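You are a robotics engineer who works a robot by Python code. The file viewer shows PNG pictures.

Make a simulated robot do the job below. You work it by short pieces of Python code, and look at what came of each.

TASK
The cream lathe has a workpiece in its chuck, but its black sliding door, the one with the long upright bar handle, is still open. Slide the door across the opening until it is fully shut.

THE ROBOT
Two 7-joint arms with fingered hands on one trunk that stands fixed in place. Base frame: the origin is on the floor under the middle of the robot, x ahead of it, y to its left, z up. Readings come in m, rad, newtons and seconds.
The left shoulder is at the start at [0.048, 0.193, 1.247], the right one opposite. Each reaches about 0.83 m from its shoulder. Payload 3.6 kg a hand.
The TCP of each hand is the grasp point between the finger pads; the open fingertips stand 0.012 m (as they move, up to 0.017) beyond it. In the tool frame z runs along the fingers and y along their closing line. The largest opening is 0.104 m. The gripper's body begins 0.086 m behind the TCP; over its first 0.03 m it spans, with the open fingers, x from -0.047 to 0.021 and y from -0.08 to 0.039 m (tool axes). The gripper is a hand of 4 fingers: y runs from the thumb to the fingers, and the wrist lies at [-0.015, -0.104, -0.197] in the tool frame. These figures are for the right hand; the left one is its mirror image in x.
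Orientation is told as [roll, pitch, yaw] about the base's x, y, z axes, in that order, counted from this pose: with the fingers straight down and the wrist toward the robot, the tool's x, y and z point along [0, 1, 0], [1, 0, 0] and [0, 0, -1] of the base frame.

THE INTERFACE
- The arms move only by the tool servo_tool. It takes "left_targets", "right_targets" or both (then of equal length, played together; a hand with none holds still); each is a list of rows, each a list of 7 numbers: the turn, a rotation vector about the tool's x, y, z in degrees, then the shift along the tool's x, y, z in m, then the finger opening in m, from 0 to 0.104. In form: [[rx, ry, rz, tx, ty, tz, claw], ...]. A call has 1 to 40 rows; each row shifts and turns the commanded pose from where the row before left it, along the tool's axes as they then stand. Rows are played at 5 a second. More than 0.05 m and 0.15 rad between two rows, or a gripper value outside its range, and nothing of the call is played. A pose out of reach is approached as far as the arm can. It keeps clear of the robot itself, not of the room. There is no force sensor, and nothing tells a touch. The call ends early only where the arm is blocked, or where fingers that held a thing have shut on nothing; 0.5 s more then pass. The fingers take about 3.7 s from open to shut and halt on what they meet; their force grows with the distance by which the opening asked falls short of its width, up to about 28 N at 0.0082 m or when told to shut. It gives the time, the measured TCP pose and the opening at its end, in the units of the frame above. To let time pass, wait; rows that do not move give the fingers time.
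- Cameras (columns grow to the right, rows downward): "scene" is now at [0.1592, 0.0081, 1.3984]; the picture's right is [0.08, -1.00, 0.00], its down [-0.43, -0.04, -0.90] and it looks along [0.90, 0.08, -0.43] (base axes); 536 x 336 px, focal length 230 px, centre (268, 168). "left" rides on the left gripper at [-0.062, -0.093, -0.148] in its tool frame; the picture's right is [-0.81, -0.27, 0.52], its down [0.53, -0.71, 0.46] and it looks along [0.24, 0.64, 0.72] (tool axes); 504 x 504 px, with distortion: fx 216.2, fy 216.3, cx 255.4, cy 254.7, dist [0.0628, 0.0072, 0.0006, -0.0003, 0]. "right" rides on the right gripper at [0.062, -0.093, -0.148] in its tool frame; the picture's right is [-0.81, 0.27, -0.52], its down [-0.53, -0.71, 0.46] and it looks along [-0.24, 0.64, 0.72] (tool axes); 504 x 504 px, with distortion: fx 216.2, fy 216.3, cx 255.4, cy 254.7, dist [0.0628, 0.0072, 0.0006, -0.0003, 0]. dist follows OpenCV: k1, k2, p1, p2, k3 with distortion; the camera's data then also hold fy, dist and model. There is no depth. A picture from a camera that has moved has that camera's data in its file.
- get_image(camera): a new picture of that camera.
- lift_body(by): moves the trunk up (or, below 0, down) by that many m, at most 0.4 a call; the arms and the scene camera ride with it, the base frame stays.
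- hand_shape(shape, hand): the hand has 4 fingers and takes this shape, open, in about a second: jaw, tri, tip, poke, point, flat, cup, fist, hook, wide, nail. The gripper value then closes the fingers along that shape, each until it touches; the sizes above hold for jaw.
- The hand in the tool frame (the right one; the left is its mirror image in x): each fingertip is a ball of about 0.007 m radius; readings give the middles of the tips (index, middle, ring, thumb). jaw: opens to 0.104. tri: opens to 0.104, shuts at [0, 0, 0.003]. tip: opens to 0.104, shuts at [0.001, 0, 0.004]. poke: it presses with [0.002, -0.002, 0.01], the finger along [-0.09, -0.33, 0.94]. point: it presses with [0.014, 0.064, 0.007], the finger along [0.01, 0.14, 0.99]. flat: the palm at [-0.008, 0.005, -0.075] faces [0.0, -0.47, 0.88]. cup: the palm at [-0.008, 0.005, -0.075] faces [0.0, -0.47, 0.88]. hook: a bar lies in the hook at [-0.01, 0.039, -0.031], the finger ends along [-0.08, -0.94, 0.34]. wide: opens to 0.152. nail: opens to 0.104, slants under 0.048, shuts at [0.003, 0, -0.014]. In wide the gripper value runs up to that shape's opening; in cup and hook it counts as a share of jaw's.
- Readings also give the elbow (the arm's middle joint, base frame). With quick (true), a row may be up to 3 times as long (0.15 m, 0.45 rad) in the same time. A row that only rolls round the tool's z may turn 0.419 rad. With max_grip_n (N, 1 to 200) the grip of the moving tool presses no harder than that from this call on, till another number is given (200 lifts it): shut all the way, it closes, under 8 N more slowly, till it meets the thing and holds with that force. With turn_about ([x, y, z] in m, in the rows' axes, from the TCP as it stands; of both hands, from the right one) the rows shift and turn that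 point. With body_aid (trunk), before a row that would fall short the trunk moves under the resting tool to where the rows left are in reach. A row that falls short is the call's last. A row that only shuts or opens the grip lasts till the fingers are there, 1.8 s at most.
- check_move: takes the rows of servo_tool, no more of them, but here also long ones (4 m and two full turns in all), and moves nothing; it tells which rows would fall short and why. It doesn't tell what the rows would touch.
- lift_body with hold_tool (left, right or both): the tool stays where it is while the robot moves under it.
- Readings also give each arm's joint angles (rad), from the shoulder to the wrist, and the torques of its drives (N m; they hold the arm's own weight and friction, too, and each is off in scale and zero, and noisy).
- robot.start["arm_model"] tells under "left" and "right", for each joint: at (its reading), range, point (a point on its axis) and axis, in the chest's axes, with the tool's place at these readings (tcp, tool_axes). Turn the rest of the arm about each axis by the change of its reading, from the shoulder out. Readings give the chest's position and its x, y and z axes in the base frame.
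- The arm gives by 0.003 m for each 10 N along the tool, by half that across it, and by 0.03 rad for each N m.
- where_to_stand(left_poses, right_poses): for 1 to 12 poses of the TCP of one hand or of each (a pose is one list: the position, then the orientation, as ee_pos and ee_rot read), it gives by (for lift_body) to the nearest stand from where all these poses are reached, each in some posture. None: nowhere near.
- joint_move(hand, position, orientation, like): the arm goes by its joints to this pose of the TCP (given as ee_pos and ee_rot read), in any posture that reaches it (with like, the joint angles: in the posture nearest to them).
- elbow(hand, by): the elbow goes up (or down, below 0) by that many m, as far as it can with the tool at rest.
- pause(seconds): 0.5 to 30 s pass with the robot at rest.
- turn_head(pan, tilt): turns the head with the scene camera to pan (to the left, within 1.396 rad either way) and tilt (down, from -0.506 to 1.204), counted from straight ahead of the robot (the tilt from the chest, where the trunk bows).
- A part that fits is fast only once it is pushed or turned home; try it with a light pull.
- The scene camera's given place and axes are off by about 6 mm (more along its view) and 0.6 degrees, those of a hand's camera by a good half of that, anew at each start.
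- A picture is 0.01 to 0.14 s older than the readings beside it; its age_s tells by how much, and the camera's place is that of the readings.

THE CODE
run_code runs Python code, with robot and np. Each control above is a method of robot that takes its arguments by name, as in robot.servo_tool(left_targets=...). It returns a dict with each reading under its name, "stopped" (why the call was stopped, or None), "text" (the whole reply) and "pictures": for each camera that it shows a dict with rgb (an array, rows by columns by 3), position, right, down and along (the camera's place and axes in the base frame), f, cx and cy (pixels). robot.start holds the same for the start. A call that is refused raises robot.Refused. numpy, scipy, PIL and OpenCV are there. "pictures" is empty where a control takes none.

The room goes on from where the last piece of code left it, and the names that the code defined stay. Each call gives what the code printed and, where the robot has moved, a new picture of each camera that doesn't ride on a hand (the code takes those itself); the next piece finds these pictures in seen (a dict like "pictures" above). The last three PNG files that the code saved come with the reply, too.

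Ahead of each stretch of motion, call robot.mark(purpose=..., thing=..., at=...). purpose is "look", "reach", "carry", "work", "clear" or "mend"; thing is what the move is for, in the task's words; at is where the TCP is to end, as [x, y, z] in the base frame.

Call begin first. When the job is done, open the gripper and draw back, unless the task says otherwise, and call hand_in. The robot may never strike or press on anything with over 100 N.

Request:
begin()

```text
The code runs in /workdir/runs/start0.
t: 0.0
left_ee_pos: [0.4435, 0.2439, 1.4687]
left_ee_rot: [-0.002, 0.0, 0.0]
left_grip_width: 0.1038
left_shape: jaw
left_fingertips: [[-0.006, 0.0579, 0.0027], [0.0114, 0.059, 0.0043], [0.0284, 0.0604, -0.0005], [0.0002, -0.059, 0.0018]]
left_joint angles: [2.733, 0.733, -1.316, 1.293, 1.595, -1.958, 0.583]
left_joint torques: [10.63, -5.25, 2.37, -1.9, -0.29, 0.54, 0.07]
left_elbow: [0.2141, 0.3796, 1.4373]
right_ee_pos: [0.4136, -0.0726, 1.5079]
right_ee_rot: [0.0, 0.0, 0.0]
right_grip_width: 0.1037
right_shape: jaw
right_fingertips: [[0.0054, 0.0581, 0.0033], [-0.0108, 0.0589, 0.0046], [-0.0283, 0.0591, 0.0005], [0.0004, -0.0591, 0.0019]]
right_joint angles: [2.815, 0.325, -1.274, 1.134, 1.637, -2.011, 0.86]
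right_joint torques: [10.13, -0.17, 3.19, -2.11, -0.48, 0.39, 0.11]
right_elbow: [0.2316, -0.2647, 1.4921]
trunk travel left (down, up): [-0.473, 0.063]
chest position: [0.029, -0.0005, 1.2549]
chest axes: [[0.94, -0.0002, -0.3412], [0.0002, 1.0, 0.0], [0.3412, -0.0001, 0.94]]
head pan, tilt: [0.084, 0.443]
at 0 s; pictures: scene
```

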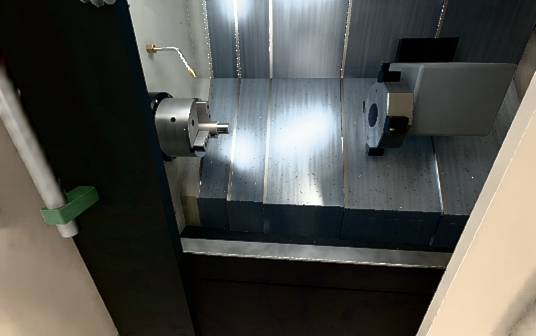

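```python
from PIL import Image
import json
print({k:v for k,v in robot.start.items() if k not in ('pictures','text')})
def save(p,name,s=2):
    im=Image.fromarray(p['rgb']); im=im.resize((im.width*s,im.height*s),Image.LANCZOS); im.save(name)
P={}
for c in ['scene','left','right']:
    r=robot.get_image(camera=c)
    p=r['pictures'][c]; P[c]=p
    print(c,{k:v for k,v in p.items() if k!='rgb'})
    save(p,c+'0.png')
```

```text
{'stopped': None, 't': 0.0, 'left_ee_pos': [0.4435, 0.2439, 1.4687], 'left_ee_rot': [-0.002, 0.0, 0.0], 'left_grip_width': 0.1038, 'left_shape': 'jaw', 'left_fingertips': [[-0.006, 0.0579, 0.0027], [0.0114, 0.059, 0.0043], [0.0284, 0.0604, -0.0005], [0.0002, -0.059, 0.0018]], 'left_joint angles': [2.733, 0.733, -1.316, 1.293, 1.595, -1.958, 0.583], 'left_joint torques': [10.63, -5.25, 2.37, -1.9, -0.29, 0.54, 0.07], 'left_elbow': [0.2141, 0.3796, 1.4373], 'right_ee_pos': [0.4136, -0.0726, 1.5079], 'right_ee_rot': [0.0, 0.0, 0.0], 'right_grip_width': 0.1037, 'right_shape': 'jaw', 'right_fingertips': [[0.0054, 0.0581, 0.0033], [-0.0108, 0.0589, 0.0046], [-0.0283, 0.0591, 0.0005], [0.0004, -0.0591, 0.0019]], 'right_joint angles': [2.815, 0.325, -1.274, 1.134, 1.637, -2.011, 0.86], 'right_joint torques': [10.13, -0.17, 3.19, -2.11, -0.48, 0.39, 0.11], 'right_elbow': [0.2316, -0.2647, 1.4921], 'trunk travel left (down, up)': [-0.473, 0.063], 'chest position': [0.029, -0.0005, 1.2549], 'chest axes': [[0.94, -0.0002, -0.3412], [0.0002, 1.0, 0.0], [0.3412, -0.0001, 0.94]], 'head pan, tilt': [0.084, 0.443], 'arm_model': {'left': {'at': [2.73353, 0.73321, -1.31615, 1.29364, 1.59541, -1.95774, 0.58294], 'range': [[-1.15192, 2.96706], [-0.40143, 2.56563], [-2.56563, 2.56563], [0.03491, 2.51327], [-2.86234, 2.86234], [-2.00713, 2.00713], [-3.00197, 3.00197]],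 'point': [[0.02, 0.1246, 0.0], [0.02, 0.1926, 0.0], [0.0476, 0.2553, 0.0638], [0.1127, 0.3805, 0.233], [0.1305, 0.3581, 0.3254], [0.1512, 0.2585, 0.4927], [0.1973, 0.2585, 0.4627]], 'axis': [[0.0, -1.0, 0.0], [-0.9179, 0.0, 0.3968], [-0.2948, -0.6693, -0.682], [0.9552, -0.1871, -0.2293], [-0.1055, 0.5084, -0.8546], [-0.2999, -0.8357, -0.4601], [-0.8382, 0.0005, 0.5454]], 'slides': [False, False, False, False, False, False, False], 'tcp': [0.3166, 0.2434, 0.343], 'tool_axes': [[-0.0004, 1.0, -0.0015], [0.94, 0.0009, 0.3411], [0.3411, -0.0013, -0.94]]}, 'right': {'at': [2.81574, 0.32481, -1.27339, 1.13446, 1.63799, -2.0101, 0.86097], 'range': [[-1.15192, 2.96706], [-0.40143, 2.56563], [-2.56563, 2.56563], [0.03491, 2.51327], [-2.86234, 2.86234], [-2.00713, 2.00713], [-3.00197, 3.00197]], 'point': [[0.02, -0.1246, 0.0], [0.02, -0.1926, 0.0], [0.0484, -0.2225, 0.084], [0.1094, -0.2657, 0.2913], [0.1164, -0.2221, 0.3772], [0.1096, -0.0877, 0.5195], [0.1557, -0.0877, 0.4895]], 'axis': [[0.0, -1.0, 0.0], [0.9474, 0.0, -0.3201], [0.3034, -0.3191, 0.8978], [-0.9357, -0.2778, 0.2175], [-0.0349, 0.6864, 0.7264], [0.4131, -0.652, 0.6359], [0.8385, -0.0002, -0.5449]], 'slides': [False, False, False, False, False, False, False], 'tcp': [0.2752, -0.0727, 0.3698], 'tool_axes': [[0.0004, 1.0, 0.0002], [0.9398, -0.0004, 0.3417], [0.3417, 0.0, -0.9398]]}}}
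scene {'position': array([0.1592, 0.0081, 1.3984]), 'right': array([ 0.0834, -0.9965,  0.    ]), 'down': array([-0.4273, -0.0358, -0.9034]), 'along': array([ 0.9002,  0.0753, -0.4288]), 'f': 229.7, 'cx': 268.0, 'cy': 168.0, 'age_s': 0.112}
left {'position': array([0.3492, 0.1805, 1.6156]), 'right': array([-0.2737, -0.8116, -0.516 ]), 'down': array([-0.714 ,  0.5309, -0.4565]), 'along': array([ 0.6446,  0.2434, -0.7248]), 'f': 216.2, 'cx': 255.4, 'cy': 254.7, 'fy': 216.3, 'dist': array([ 0.0628,  0.0072,  0.0006, -0.0003,  0.    ]), 'model': 'radial', 'age_s': 0.115}
right {'position': array([ 0.3197, -0.01  ,  1.656 ]), 'right': array([ 0.2733, -0.8111,  0.5172]), 'down': array([-0.7148, -0.531 , -0.4551]), 'along': array([ 0.6437, -0.2453, -0.7248]), 'f': 216.2, 'cx': 255.4, 'cy': 254.7, 'fy': 216.3, 'dist': array([ 0.0628,  0.0072,  0.0006, -0.0003,  0.    ]), 'model': 'radial', 'age_s': 0.111}
at 0 s; pictures: scene0.png, left0.png, right0.png
```

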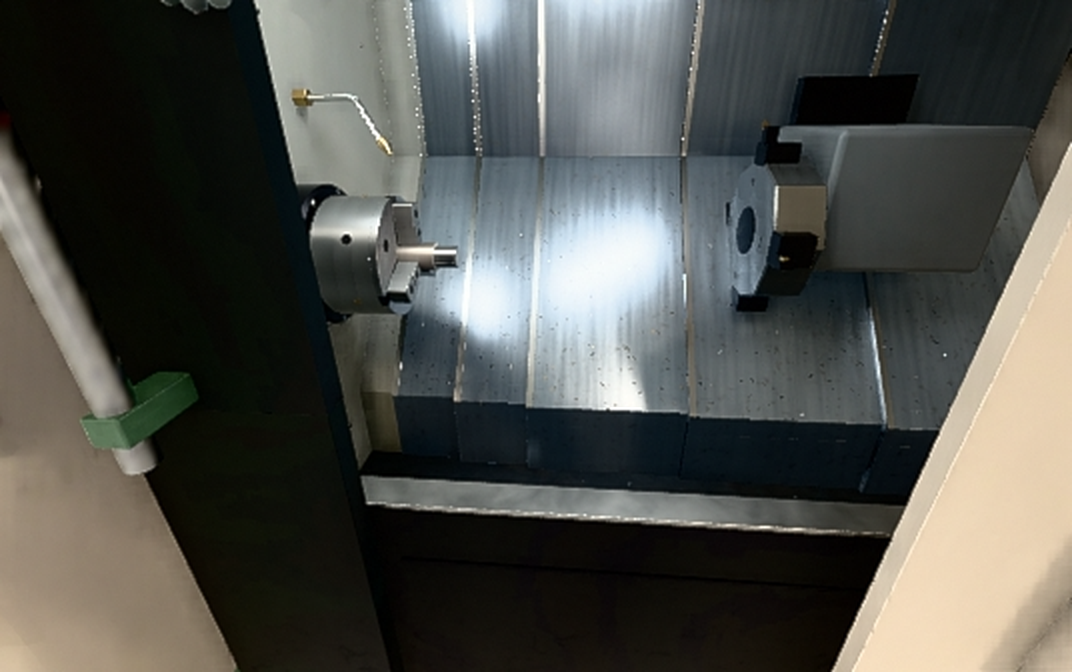

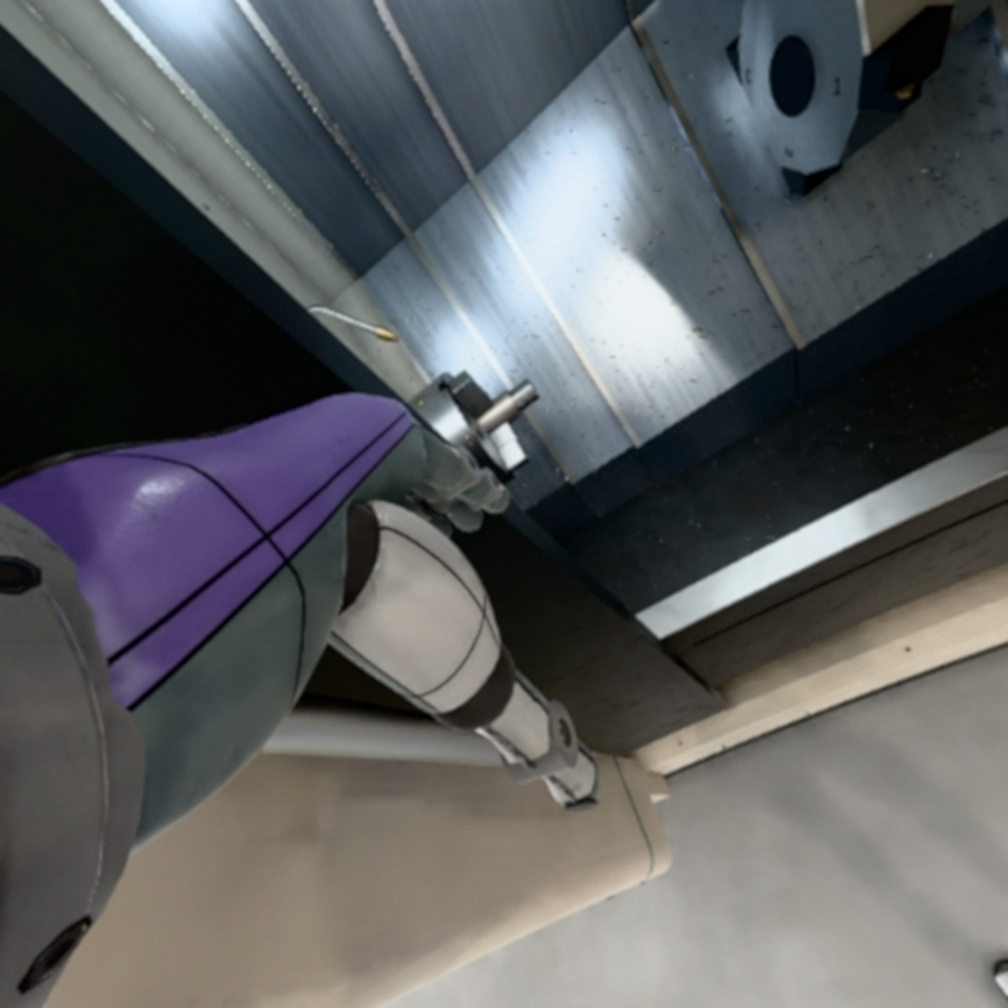

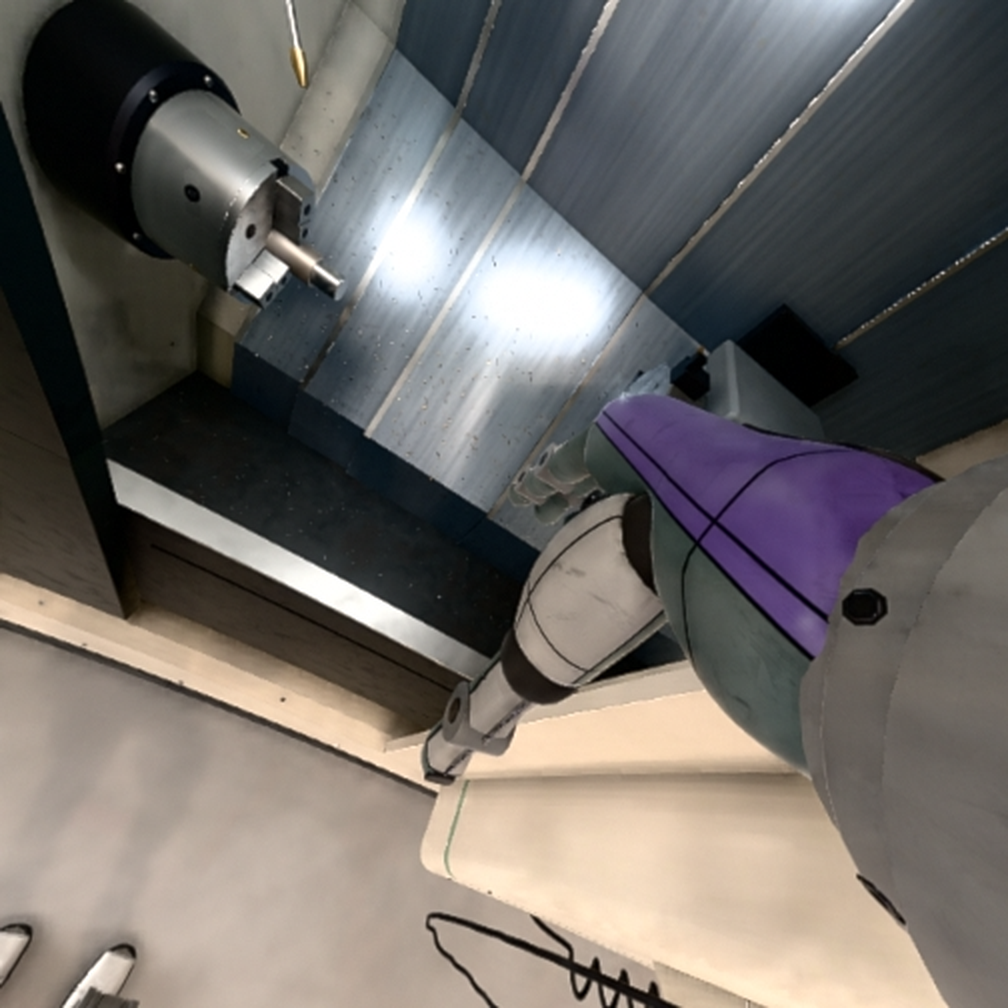

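```python
robot.mark(purpose="look", thing="door handle", at=[0.4435,0.2439,1.4687])
r=robot.turn_head(pan=0.65, tilt=0.2)
print(r['text'])
p=robot.get_image(camera='scene')['pictures']['scene']; P['s1']=p
print({k:v for k,v in p.items() if k!='rgb'})
def gam(p,name,s=2,g=0.55):
    a=(255*(p['rgb']/255.)**g).astype(np.uint8)
    im=Image.fromarray(a); im=im.resize((im.width*s,im.height*s),Image.LANCZOS); im.save(name)
gam(p,'s1.png')
```

```text
t: 1.4
left_ee_pos: [0.4434, 0.244, 1.4687]
left_ee_rot: [-0.002, 0.0, 0.0]
left_grip_width: 0.1038
left_shape: jaw
left_fingertips: [[-0.006, 0.0579, 0.0027], [0.0114, 0.059, 0.0043], [0.0284, 0.0604, -0.0005], [0.0002, -0.059, 0.0018]]
left_joint angles: [2.733, 0.733, -1.316, 1.293, 1.595, -1.958, 0.583]
left_joint torques: [10.67, -5.43, 2.51, -1.96, -0.32, 0.52, 0.07]
left_elbow: [0.2141, 0.3796, 1.4373]
right_ee_pos: [0.4136, -0.0725, 1.5079]
right_ee_rot: [0.0, 0.0, 0.0]
right_grip_width: 0.1037
right_shape: jaw
right_fingertips: [[0.0054, 0.0581, 0.0033], [-0.0108, 0.0589, 0.0046], [-0.0283, 0.0591, 0.0005], [0.0004, -0.0591, 0.0019]]
right_joint angles: [2.815, 0.325, -1.274, 1.134, 1.637, -2.011, 0.86]
right_joint torques: [10.22, 0.17, 3.07, -2.17, -0.42, 0.38, 0.08]
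right_elbow: [0.2316, -0.2647, 1.4921]
trunk travel left (down, up): [-0.473, 0.063]
chest position: [0.029, -0.0005, 1.2549]
chest axes: [[0.94, 0.0, -0.3412], [0.0, 1.0, 0.0], [0.3412, 0.0, 0.94]]
head pan, tilt: [0.648, 0.201]
{'position': array([0.141 , 0.0597, 1.4223]), 'right': array([ 0.6038, -0.7971,  0.    ]), 'down': array([-0.1589, -0.1204, -0.9799]), 'along': array([ 0.7811,  0.5917, -0.1993]), 'f': 229.7, 'cx': 268.0, 'cy': 168.0, 'age_s': 0.127}
at 1 s; pictures: scene, s1.png
```

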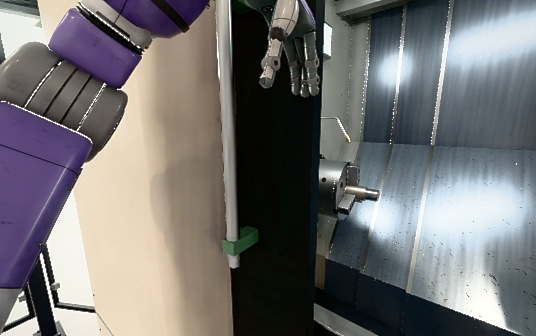

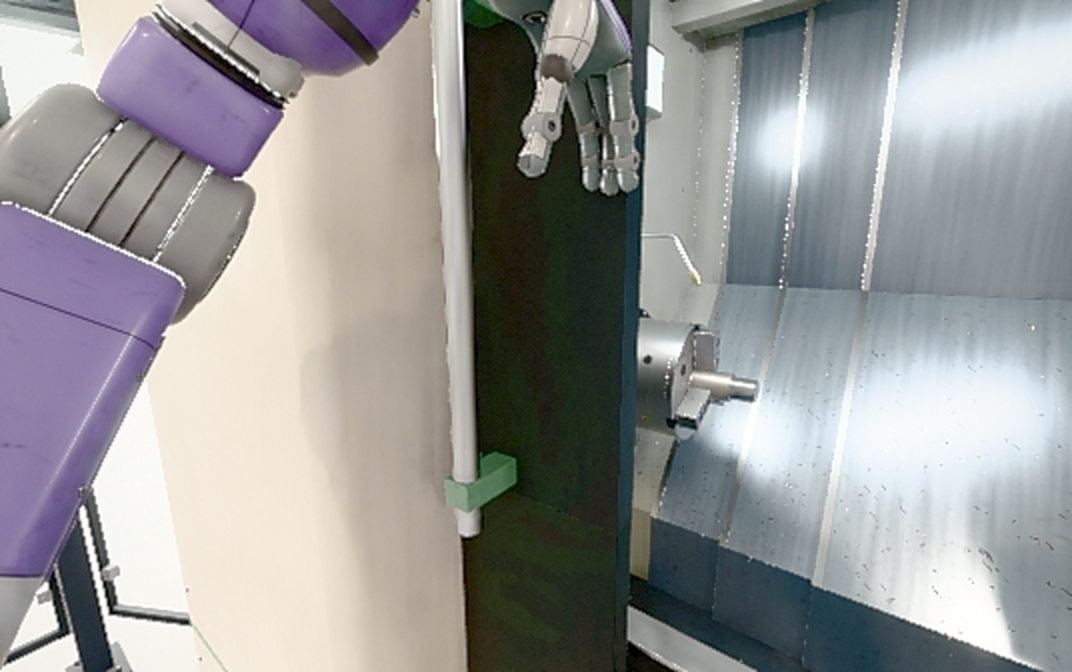

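```python
import cv2
def ray(p,u,v):
    if 'dist' in p:
        K=np.array([[p['f'],0,p['cx']],[0,p['fy'],p['cy']],[0,0,1]])
        x,y=cv2.undistortPoints(np.array([[[u,v]]],float),K,np.array(p['dist']))[0,0]
    else:
        x,y=(u-p['cx'])/p['f'],(v-p['cy'])/p['f']
    d=p['along']+x*p['right']+y*p['down']
    return np.array(p['position']),d/np.linalg.norm(d)
def proj(p,X):
    X=np.atleast_2d(X)-p['position']
    c=np.stack([X@p['right'],X@p['down'],X@p['along']],1)
    if 'dist' in p:
        K=np.array([[p['f'],0,p['cx']],[0,p['fy'],p['cy']],[0,0,1]])
        return cv2.projectPoints(c,np.zeros(3),np.zeros(3),K,np.array(p['dist']))[0][:,0]
    return np.stack([p['cx']+p['f']*c[:,0]/c[:,2],p['cy']+p['f']*c[:,1]/c[:,2]],1)
def tri(rs):
    A=np.zeros((3,3));b=np.zeros(3)
    for o,d in rs:
        M=np.eye(3)-np.outer(d,d);A+=M;b+=M@o
    X=np.linalg.solve(A,b)
    return X,[round(float(np.linalg.norm(np.cross(X-o,d))),4) for o,d in rs]
def crop(p,box,name,s=6,g=0.6):
    from PIL import ImageDraw
    a=(255*(p['rgb']/255.)**g).astype(np.uint8)
    im=Image.fromarray(a).crop(box); im=im.resize((im.width*s,im.height*s),Image.BICUBIC)
    d=ImageDraw.Draw(im)
    for u in range((box[0]//20+1)*20,box[2],20):
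        d.line([((u-box[0]+.5)*s,0),((u-box[0]+.5)*s,8)],fill='red'); d.text(((u-box[0])*s,10),str(u),fill='red')
    for v in range((box[1]//20+1)*20,box[3],20):
        d.line([(0,(v-box[1]+.5)*s),(8,(v-box[1]+.5)*s)],fill='red'); d.text((10,(v-box[1])*s),str(v),fill='red')
    im.save(name)
print(tri([ray(P['scene'],228,128),ray(P['s1'],377.5,195),ray(P['left'],266,195.5),ray(P['right'],170,145)]))
print('nozzle',tri([ray(P['scene'],194.5,76.5),ray(P['s1'],349.5,141),ray(P['left'],198.5,169),ray(P['right'],152,43)]))
print('handle bottom',tri([ray(P['scene'],70,233),ray(P['s1'],234.5,266)]))
crop(P['scene'],(0,130,160,260),'a.png')
crop(P['s1'],(190,190,340,310),'b.png')
crop(P['left'],(110,300,370,450),'c.png',s=4)
```

```text
(array([0.92431892, 0.21343652, 1.18331579]), [0.0024, 0.0074, 0.0085, 0.0007])
nozzle (array([0.99757747, 0.33672655, 1.34656998]), [0.0036, 0.006, 0.0043, 0.0017])
handle bottom (array([0.4362074 , 0.36982962, 1.13059516]), [0.0002, 0.0002])
at 1 s; pictures: a.png, b.png, c.png
```

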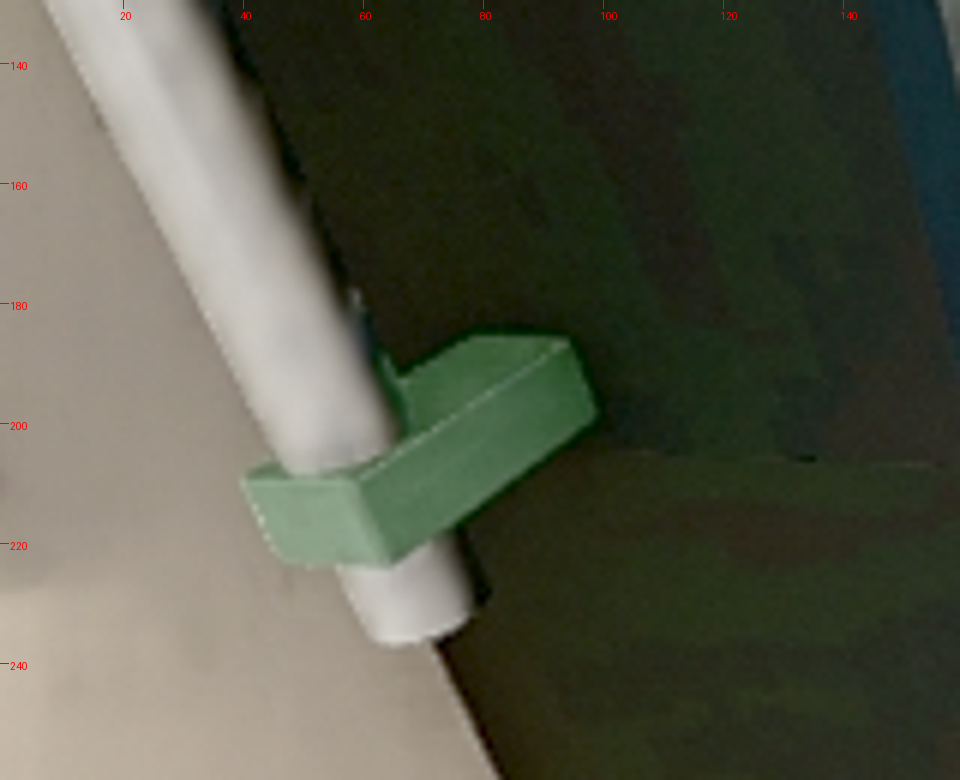

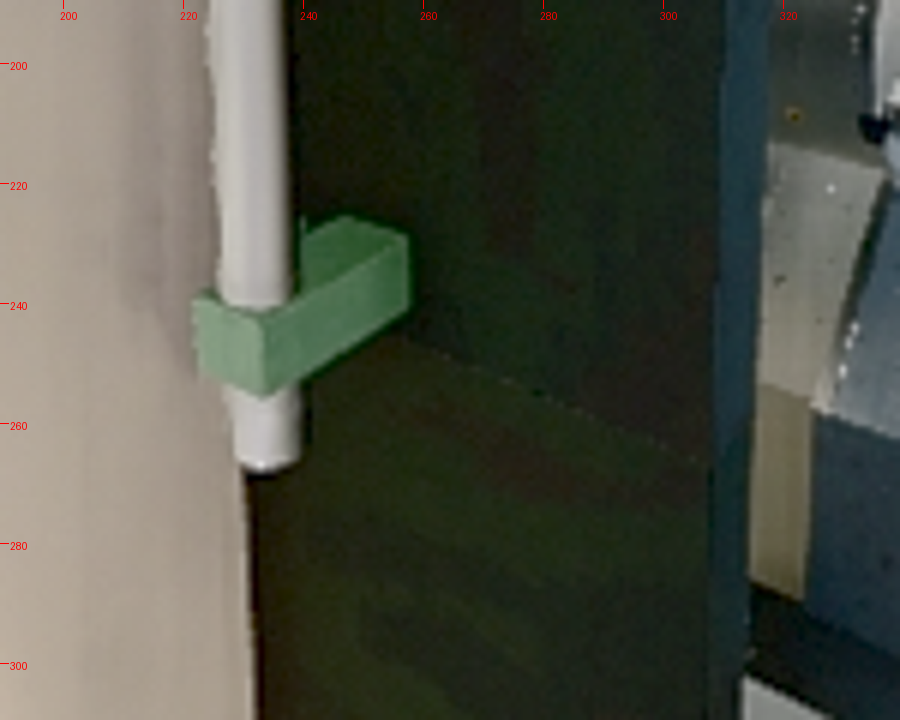

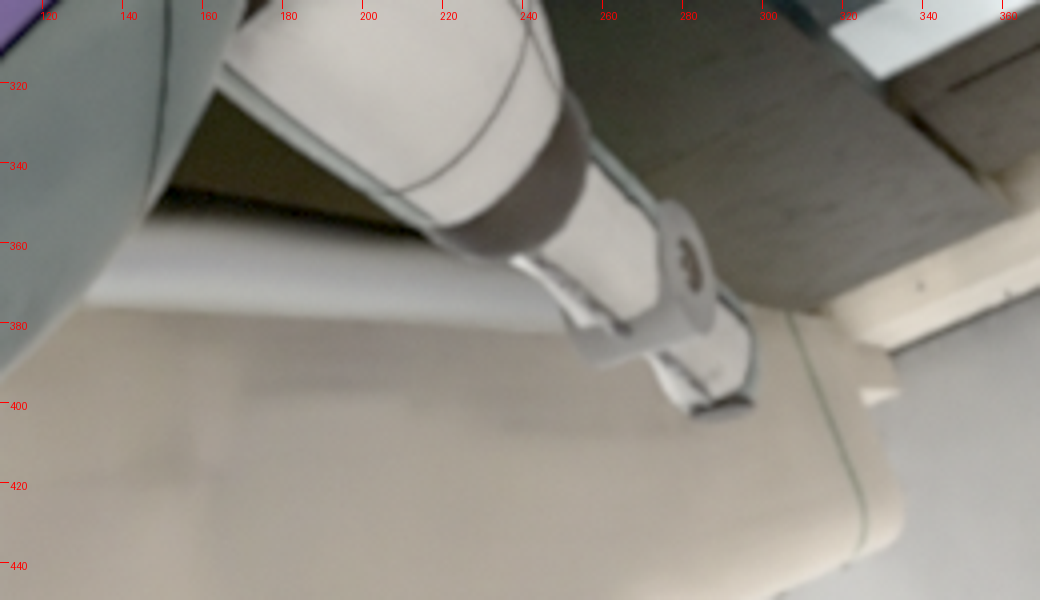

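```python
def az(p,u,v):
    o,d=ray(p,u,v); return np.degrees(np.arctan2(d[1],d[0])), np.degrees(np.arcsin(d[2]))
print('bar left cam', [np.round(az(P['left'],*q),1) for q in [(150,354),(150,376.5),(200,358),(200,379),(230,380.5)]])
print('bar scene0', [np.round(az(P['scene'],*q),1) for q in [(7,130),(32,130),(43,200),(64,200),(60,233),(77.5,230)]])
print('bar s1', [np.round(az(P['s1'],*q),1) for q in [(224,200),(237.5,200),(226,236),(238.5,236),(216,10),(232,10),(220,100),(234.5,100)]])
print('door edge s0', [np.round(az(P['scene'],*q),1) for q in [(128,0),(182,251),(199,335),(115,20),(190,330)]])
print('door edge s1', [np.round(az(P['s1'],*q),1) for q in [(325,10),(317,200),(313,300),(310,200),(307,300)]])
print('door edge left', [np.round(az(P['left'],*q),1) for q in [(0,13),(200,197),(317,307),(0,42),(170,190),(362,353)]])
print('door edge right', [np.round(az(P['right'],*q),1) for q in [(0,52),(53,229),(0,150),(63,308)]])
print('jamb s0', [np.round(az(P['scene'],*q),1) for q in [(535,71),(416,335),(535,97),(426,335)]])
print('jamb right', [np.round(az(P['right'],*q),1) for q in [(345,331),(195,370),(350,345),(262,362),(380,385),(240,390)]])
print('bracket corners')
for a,b in [((58.5,209),(233,242)),((64,223.5),(233.5,255.5)),((39.5,209),(222,239.5)),((94,185.5),(257,228.5)),((99,198),(257.5,240.5)),((78,185),(247,225.5))]:
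    print(tri([ray(P['scene'],*a),ray(P['s1'],*b)]))
print('door bottom corner',tri([ray(P['left'],362,353),ray(P['right'],63,308)]))
print('screw',tri([ray(P['left'],454,324.5),ray(P['right'],141.5,350)]))
print('screw',tri([ray(P['left'],340,371),ray(P['right'],21,301.5)]))
```

```text
bar left cam [array([ 62.2, -35. ]), array([ 67.1, -36.4]), array([ 61.4, -45.6]), array([ 67.2, -46.6]), array([ 67.1, -53.2])]
bar scene0 [array([ 54.2, -10.6]), array([ 51.3, -11.2]), array([ 54. , -23.2]), array([ 51.3, -24.4]), array([ 54. , -29.8]), array([ 51.3, -30.5])]
bar s1 [array([ 48.5, -19.1]), array([ 45.1, -19.3]), array([ 48.4, -27.5]), array([ 45.1, -27.8]), array([48.6, 22.6]), array([45.1, 22.8]), array([48.5,  4.9]), array([45.1,  4.9])]
door edge s0 [array([31.4,  9.7]), array([ 31.4, -42.1]), array([ 31.7, -58.6]), array([34.2,  6.5]), array([ 34.2, -57.1])]
door edge s1 [array([24.6, 22.5]), array([ 24.5, -19. ]), array([ 24.4, -40.7]), array([ 26.3, -19.1]), array([ 26. , -40.8])]
door edge left [array([19.1,  8.2]), array([ 18.9, -26.4]), array([ 19.6, -66.8]), array([22.,  7.]), array([ 22.7, -20.5]), array([ 24.1, -79.5])]
door edge right [array([ 47.5, -32.2]), array([ 47.9, -57.6]), array([ 52.3, -44.8]), array([ 52.1, -72.5])]
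jamb s0 [array([-42.2,  -1.7]), array([-42.7, -51.1]), array([-43.5,  -5.5]), array([-44.5, -50.1])]
jamb right [array([-56.2, -36.3]), array([-56.8, -72. ]), array([-59.9, -36.4]), array([-60.2, -56.8]), array([-69.1, -33.2]), array([-69.8, -62.2])]
bracket corners
(array([0.45231507, 0.38994344, 1.16904676]), [0.0015, 0.0015])
(array([0.44031997, 0.37696321, 1.14848026]), [0.0013, 0.0013])
(array([0.43919169, 0.40846289, 1.17574506]), [0.0002, 0.0002])
(array([0.52691293, 0.38542141, 1.17236388]), [0.0012, 0.0012])
(array([0.52126562, 0.37921819, 1.14644573]), [0.0007, 0.0007])
(array([0.51334609, 0.4046202 , 1.17993883]), [0.0009, 0.0009])
door bottom corner (array([0.52623255, 0.25844735, 0.57924454]), [0.0023, 0.0023])
screw (array([ 0.50460691, -0.06380277,  0.54690958]), [0.001, 0.001])
screw (array([0.50384409, 0.37466236, 0.55186766]), [0.0014, 0.0014])
at 1 s; pictures: none, as the robot has not moved
```

```python
robot.mark(purpose="look", thing="right jamb of the door opening", at=[0.4136,-0.0726,1.5079])
r=robot.turn_head(pan=-0.7, tilt=0.25)
p=robot.get_image(camera='scene')['pictures']['scene']; P['s2']=p
print({k:v for k,v in p.items() if k!='rgb'})
gam(p,'s2.png',g=0.8)
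def onplane(p,u,v,ax,val):
    o,d=ray(p,u,v); return o+d*(val-o[ax])/d[ax]
for z in (0,0.1,0.3,0.55):
    print(z,'left',[np.round(onplane(P['left'],*q,2,z),3) for q in [(332,388),(335,430),(325,440),(200,500),(307,378),(326,430),(503,321)]])
    print(z,'right',[np.round(onplane(P['right'],*q,2,z),3) for q in [(218,398),(211,428),(222,438),(233,391),(223,428),(330,482)]])
```

```text
{'position': array([ 0.1379, -0.0639,  1.4175]), 'right': array([-0.6449, -0.7642,  0.    ]), 'down': array([-0.1884,  0.159 , -0.9691]), 'along': array([ 0.7406, -0.625 , -0.2466]), 'f': 229.7, 'cx': 268.0, 'cy': 168.0, 'age_s': 0.128}
0 left [array([0.52 , 0.568, 0.   ]), array([0.346, 0.653, 0.   ]), array([0.323, 0.73 , 0.   ]), array([0.293, 1.662, 0.   ]), array([0.619, 0.694, 0.   ]), array([0.359, 0.703, 0.   ]), array([ 0.528, -0.355,  0.   ])]
0 right [array([ 0.527, -0.686, -0.   ]), array([ 0.378, -0.705,  0.   ]), array([ 0.355, -0.797, -0.   ]), array([ 0.598, -0.777,  0.   ]), array([ 0.399, -0.784,  0.   ]), array([ 0.375, -1.701,  0.   ])]
0.1 left [array([0.51 , 0.544, 0.1  ]), array([0.346, 0.624, 0.1  ]), array([0.325, 0.696, 0.1  ]), array([0.296, 1.57 , 0.1  ]), array([0.602, 0.663, 0.1  ]), array([0.358, 0.671, 0.1  ]), array([ 0.517, -0.322,  0.1  ])]
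0.1 right [array([ 0.515, -0.645,  0.1  ]), array([ 0.374, -0.663,  0.1  ]), array([ 0.353, -0.749,  0.1  ]), array([ 0.581, -0.731,  0.1  ]), array([ 0.394, -0.737,  0.1  ]), array([ 0.372, -1.599,  0.1  ])]
0.3 left [array([0.489, 0.496, 0.3  ]), array([0.347, 0.566, 0.3  ]), array([0.328, 0.628, 0.3  ]), array([0.303, 1.387, 0.3  ]), array([0.569, 0.599, 0.3  ]), array([0.357, 0.606, 0.3  ]), array([ 0.494, -0.256,  0.3  ])]
0.3 right [array([ 0.489, -0.563,  0.3  ]), array([ 0.367, -0.579,  0.3  ]), array([ 0.349, -0.654,  0.3  ]), array([ 0.547, -0.638,  0.3  ]), array([ 0.385, -0.644,  0.3  ]), array([ 0.365, -1.395,  0.3  ])]
0.55 left [array([0.462, 0.436, 0.55 ]), array([0.347, 0.492, 0.55 ]), array([0.332, 0.543, 0.55 ]), array([0.312, 1.157, 0.55 ]), array([0.527, 0.519, 0.55 ]), array([0.355, 0.525, 0.55 ]), array([ 0.467, -0.173,  0.55 ])]
0.55 right [array([ 0.458, -0.461,  0.55 ]), array([ 0.359, -0.474,  0.55 ]), array([ 0.343, -0.535,  0.55 ]), array([ 0.505, -0.522,  0.55 ]), array([ 0.373, -0.527,  0.55 ]), array([ 0.357, -1.139,  0.55 ])]
at 3 s; pictures: scene, s2.png
```

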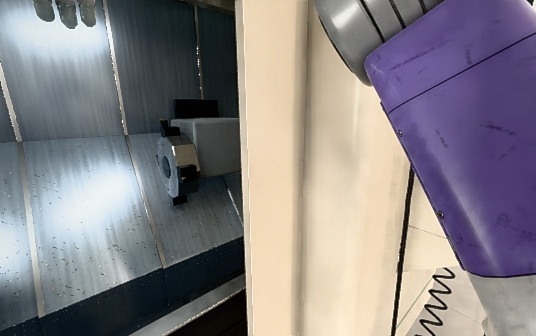

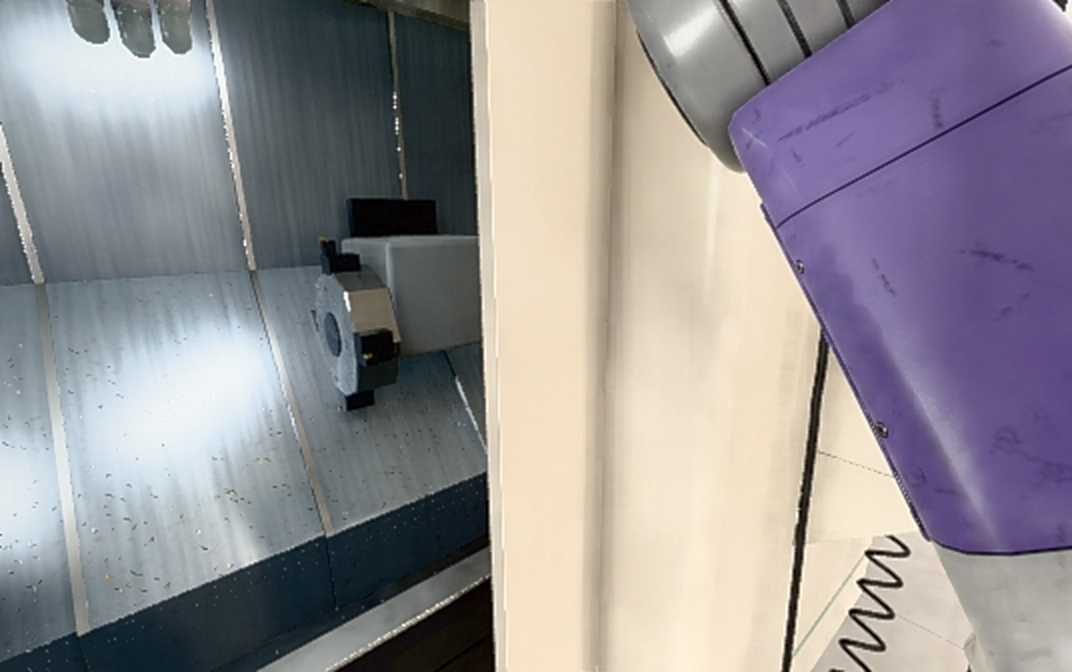

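```python
from scipy.ndimage import map_coordinates, gaussian_filter1d
def edge_row(p,v,u0,u1,sign):
    g=p['rgb'].astype(float).mean(2)[v,u0:u1]
    d=sign*np.gradient(gaussian_filter1d(g,0.7)); i=int(np.argmax(d[1:-1]))+1
    return u0+i+0.5*(d[i-1]-d[i+1])/(d[i-1]-2*d[i]+d[i+1])
print('left wall edge s0',[np.round(az(P['scene'],edge_row(P['scene'],v,int(72+(v-238)*0.47)-8,int(72+(v-238)*0.47)+9,-1),v),2) for v in range(245,335,12)])
print('left wall edge s1',[np.round(az(P['s1'],edge_row(P['s1'],v,222,242,-1),v),2) for v in range(272,335,10)])
print('s2 jamb',[np.round(az(P['s2'],edge_row(P['s2'],v,228,252,1),v),2) for v in range(20,335,40)])
print('s2 others',[np.round(az(P['s2'],*q),2) for q in [(243,10),(253,330),(308,10),(301,330),(412,170),(394,335)]])
print('s1 housing',[np.round(az(P['s1'],*q),2) for q in [(75,190),(97,330),(38,5)]])
crop(P['left'],(230,330,400,480),'a.png',s=6,g=1.2)
crop(P['right'],(170,310,420,504),'b.png',s=4,g=2)
crop(P['scene'],(0,0,200,336),'c.png',s=3,g=0.7)
```

```text
left wall edge s0 [array([ 52.6, -32.9]), array([ 52.57, -35.37]), array([ 52.53, -37.85]), array([ 52.5 , -40.32]), array([ 52.49, -42.75]), array([ 52.44, -45.19]), array([ 52.36, -47.6 ]), array([ 52.36, -49.92])]
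left wall edge s1 [array([ 47.66, -35.4 ]), array([ 47.55, -37.43]), array([ 47.58, -39.39]), array([ 47.51, -41.29]), array([ 47.56, -43.11]), array([ 47.47, -44.87]), array([ 47.5 , -46.55])]
s2 jamb [array([-32.9 ,  18.38]), array([-32.94,  10.82]), array([-33.05,   2.2 ]), array([-33.17,  -7.27]), array([-33.23, -17.15]), array([-33.43, -26.87]), array([-33.37, -35.91]), array([-33.55, -43.97])]
s2 others [array([-34.7 ,  20.16]), array([-35.47, -49.37]), array([-48.86,  20.03]), array([-50.4 , -49.01]), array([-73.12, -12.48]), array([-74.94, -44.69])]
s1 housing [array([ 78.31, -12.94]), array([ 78.72, -38.44]), array([78.91, 18.26])]
at 3 s; pictures: a.png, b.png, c.png
```

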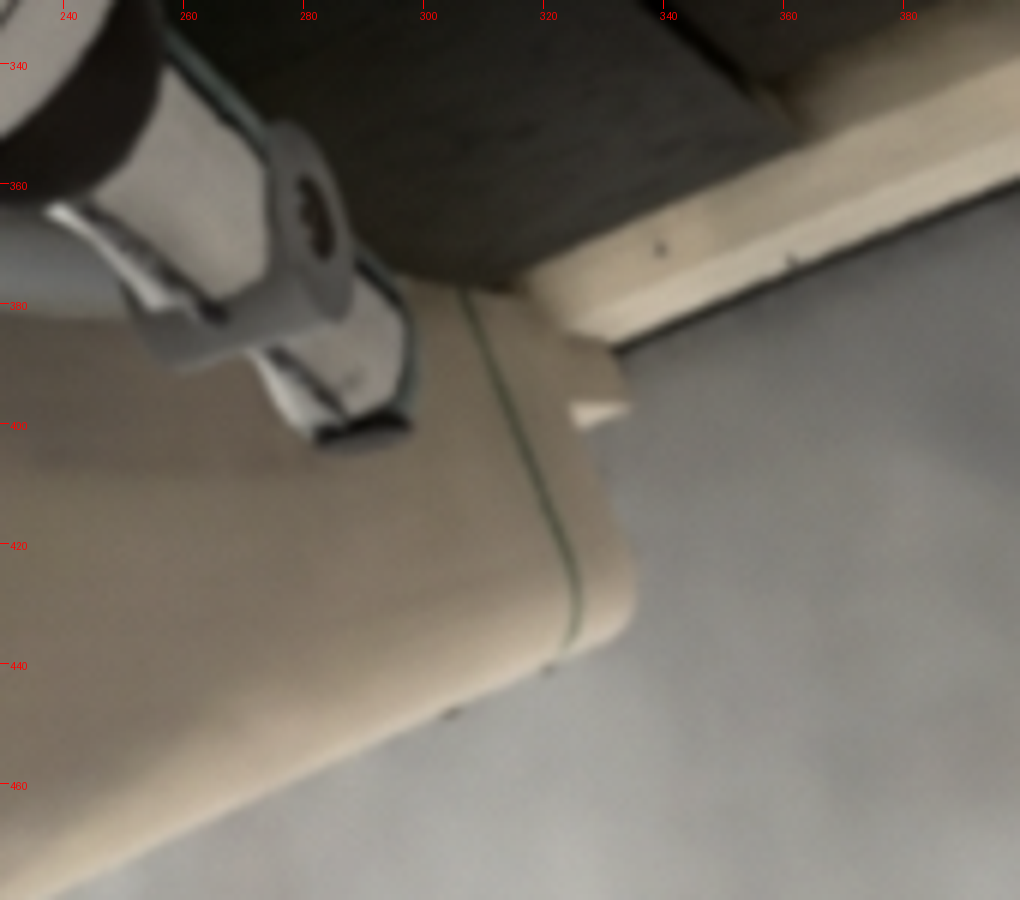

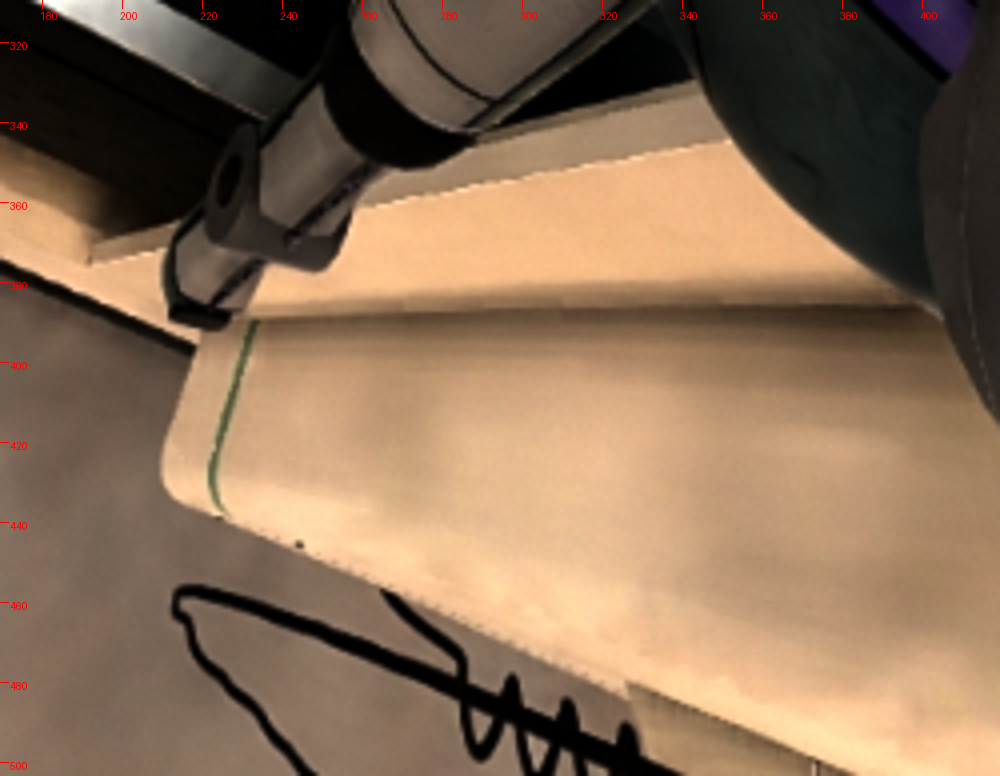

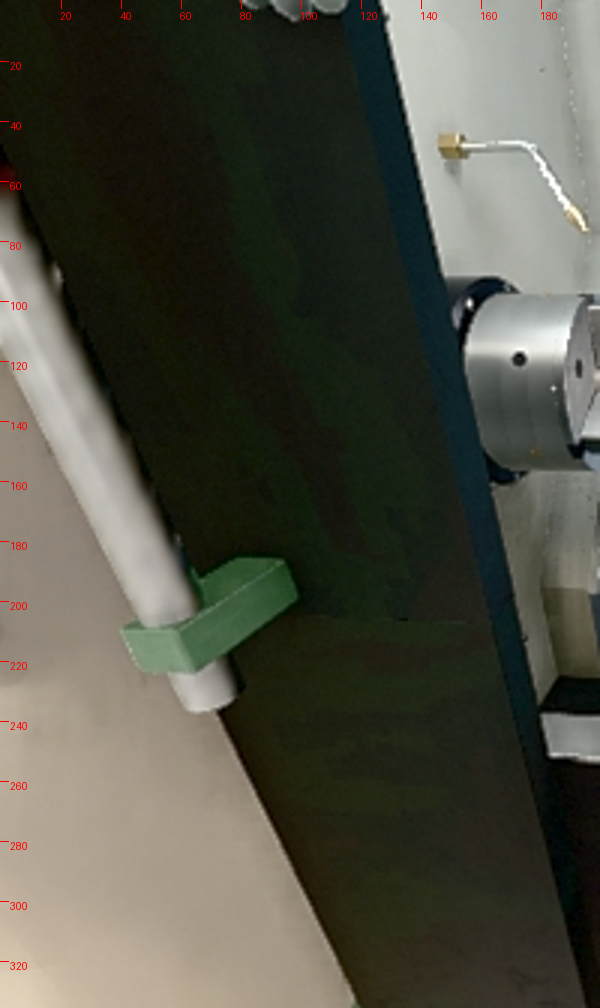

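```python
print(tri([ray(P['scene'],118,335),ray(P['left'],306.5,377)]))
crop(P['scene'],(90,290,210,336),'a.png',s=9,g=0.7)
crop(P['s1'],(60,250,260,336),'b.png',s=6,g=1)
crop(P['s1'],(190,0,340,120),'c.png',s=7,g=0.6)
```

```text
(array([0.51243387, 0.47669046, 0.67641339]), [0.004, 0.004])
at 3 s; pictures: a.png, b.png, c.png
```

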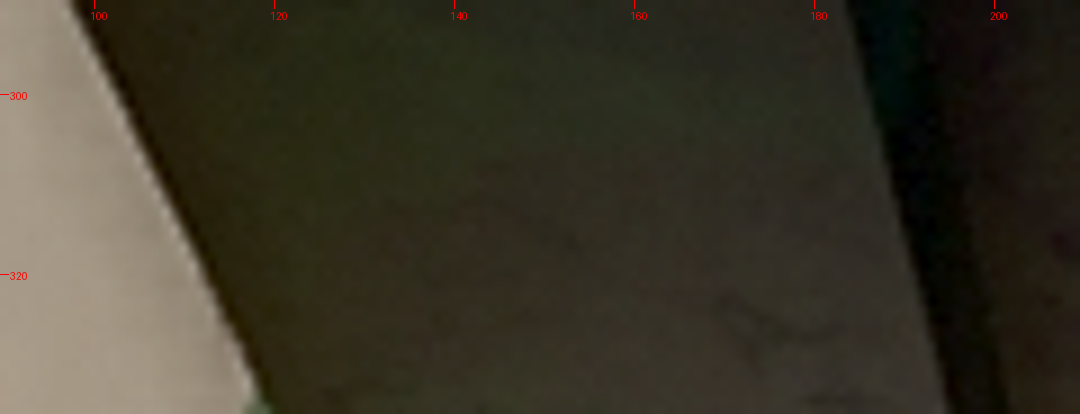

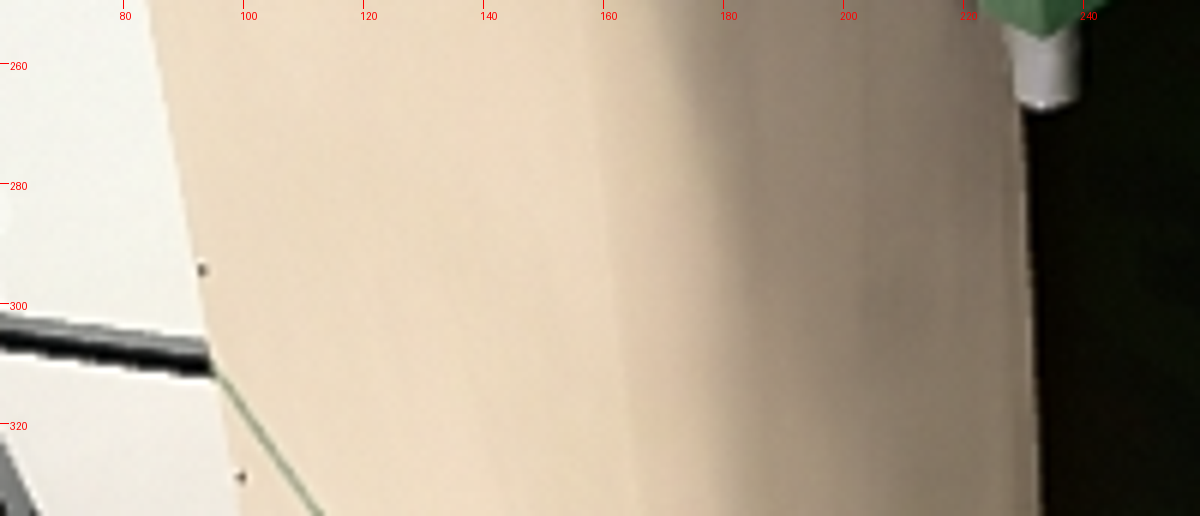

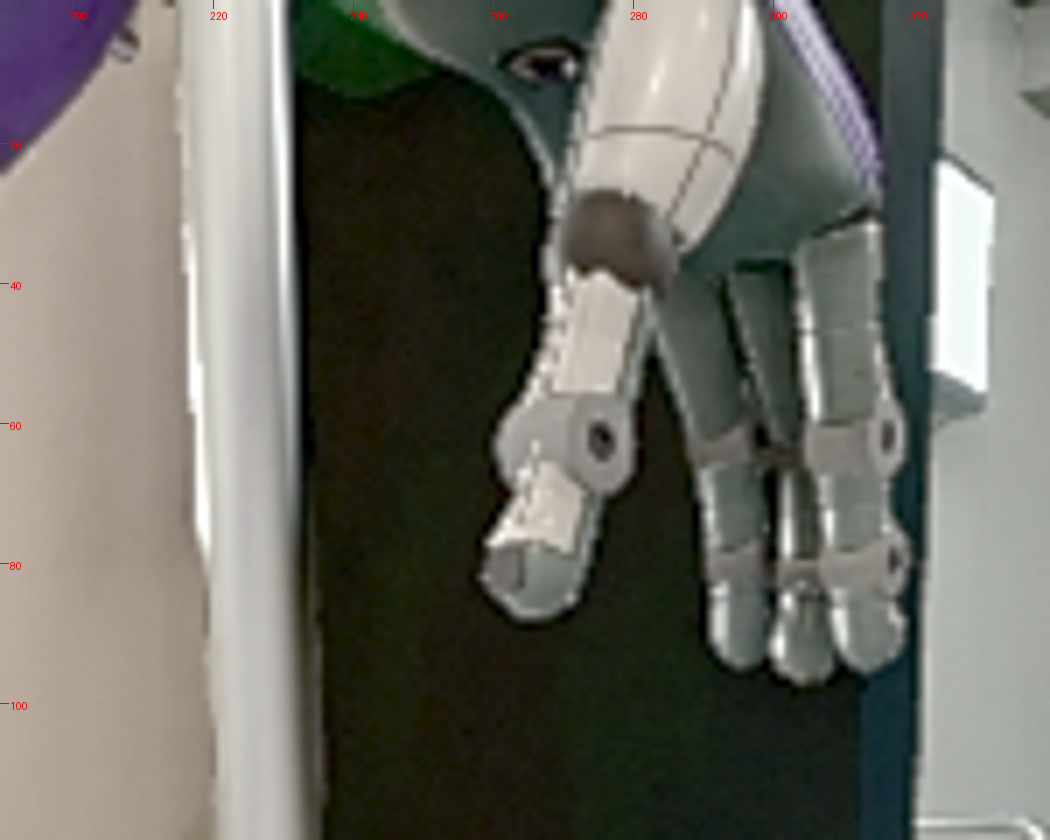

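```python
from scipy.spatial.transform import Rotation as Rot
from scipy.optimize import least_squares
R0=np.array([[0,1,0],[1,0,0],[0,0,-1.]]).T
def Rm(rpy): return Rot.from_euler('xyz',rpy).as_matrix()@R0
def rpy(R): return Rot.from_matrix(R@R0.T).as_euler('xyz')
S=robot.start
tipsL=np.array(S['left_ee_pos'])+np.array(S['left_fingertips'])@Rm(S['left_ee_rot']).T
tipsR=np.array(S['right_ee_pos'])+np.array(S['right_fingertips'])@Rm(S['right_ee_rot']).T
print(proj(P['s1'],tipsL)); print(proj(P['s2'],tipsR)); print(proj(P['scene'],tipsL)); print(proj(P['left'],tipsL)); print(proj(P['right'],tipsR))
crop(P['s2'],(20,0,120,50),'a.png',s=9,g=0.7)
crop(P['left'],(170,150,290,280),'b.png',s=7,g=0.7)
crop(P['right'],(130,20,300,280),'c.png',s=4,g=0.7)
```

```text
[[313.89367364  94.17985368]
 [304.76008691  95.96078324]
 [296.51988356  93.81320167]
 [268.03395466  85.27107247]]
[[ 53.47595992  18.94317523]
 [ 74.8008886   24.42145551]
 [ 94.84303856  23.96356044]
 [ 54.97085789 -36.3221892 ]]
[[112.63635857   0.949418  ]
 [100.96249476   2.91883198]
 [ 88.34484392  -1.03023614]
 [  8.06690559 -32.13526984]]
[[244.56115542 244.97376162]
 [231.88558622 254.01737075]
 [216.20853808 259.58570516]
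 [278.6989849  370.13456873]]
[[264.79857455 245.54935157]
 [276.6639666  253.98417838]
 [292.07080212 260.89783202]
 [228.85591916 369.8399607 ]]
at 3 s; pictures: a.png, b.png, c.png
```

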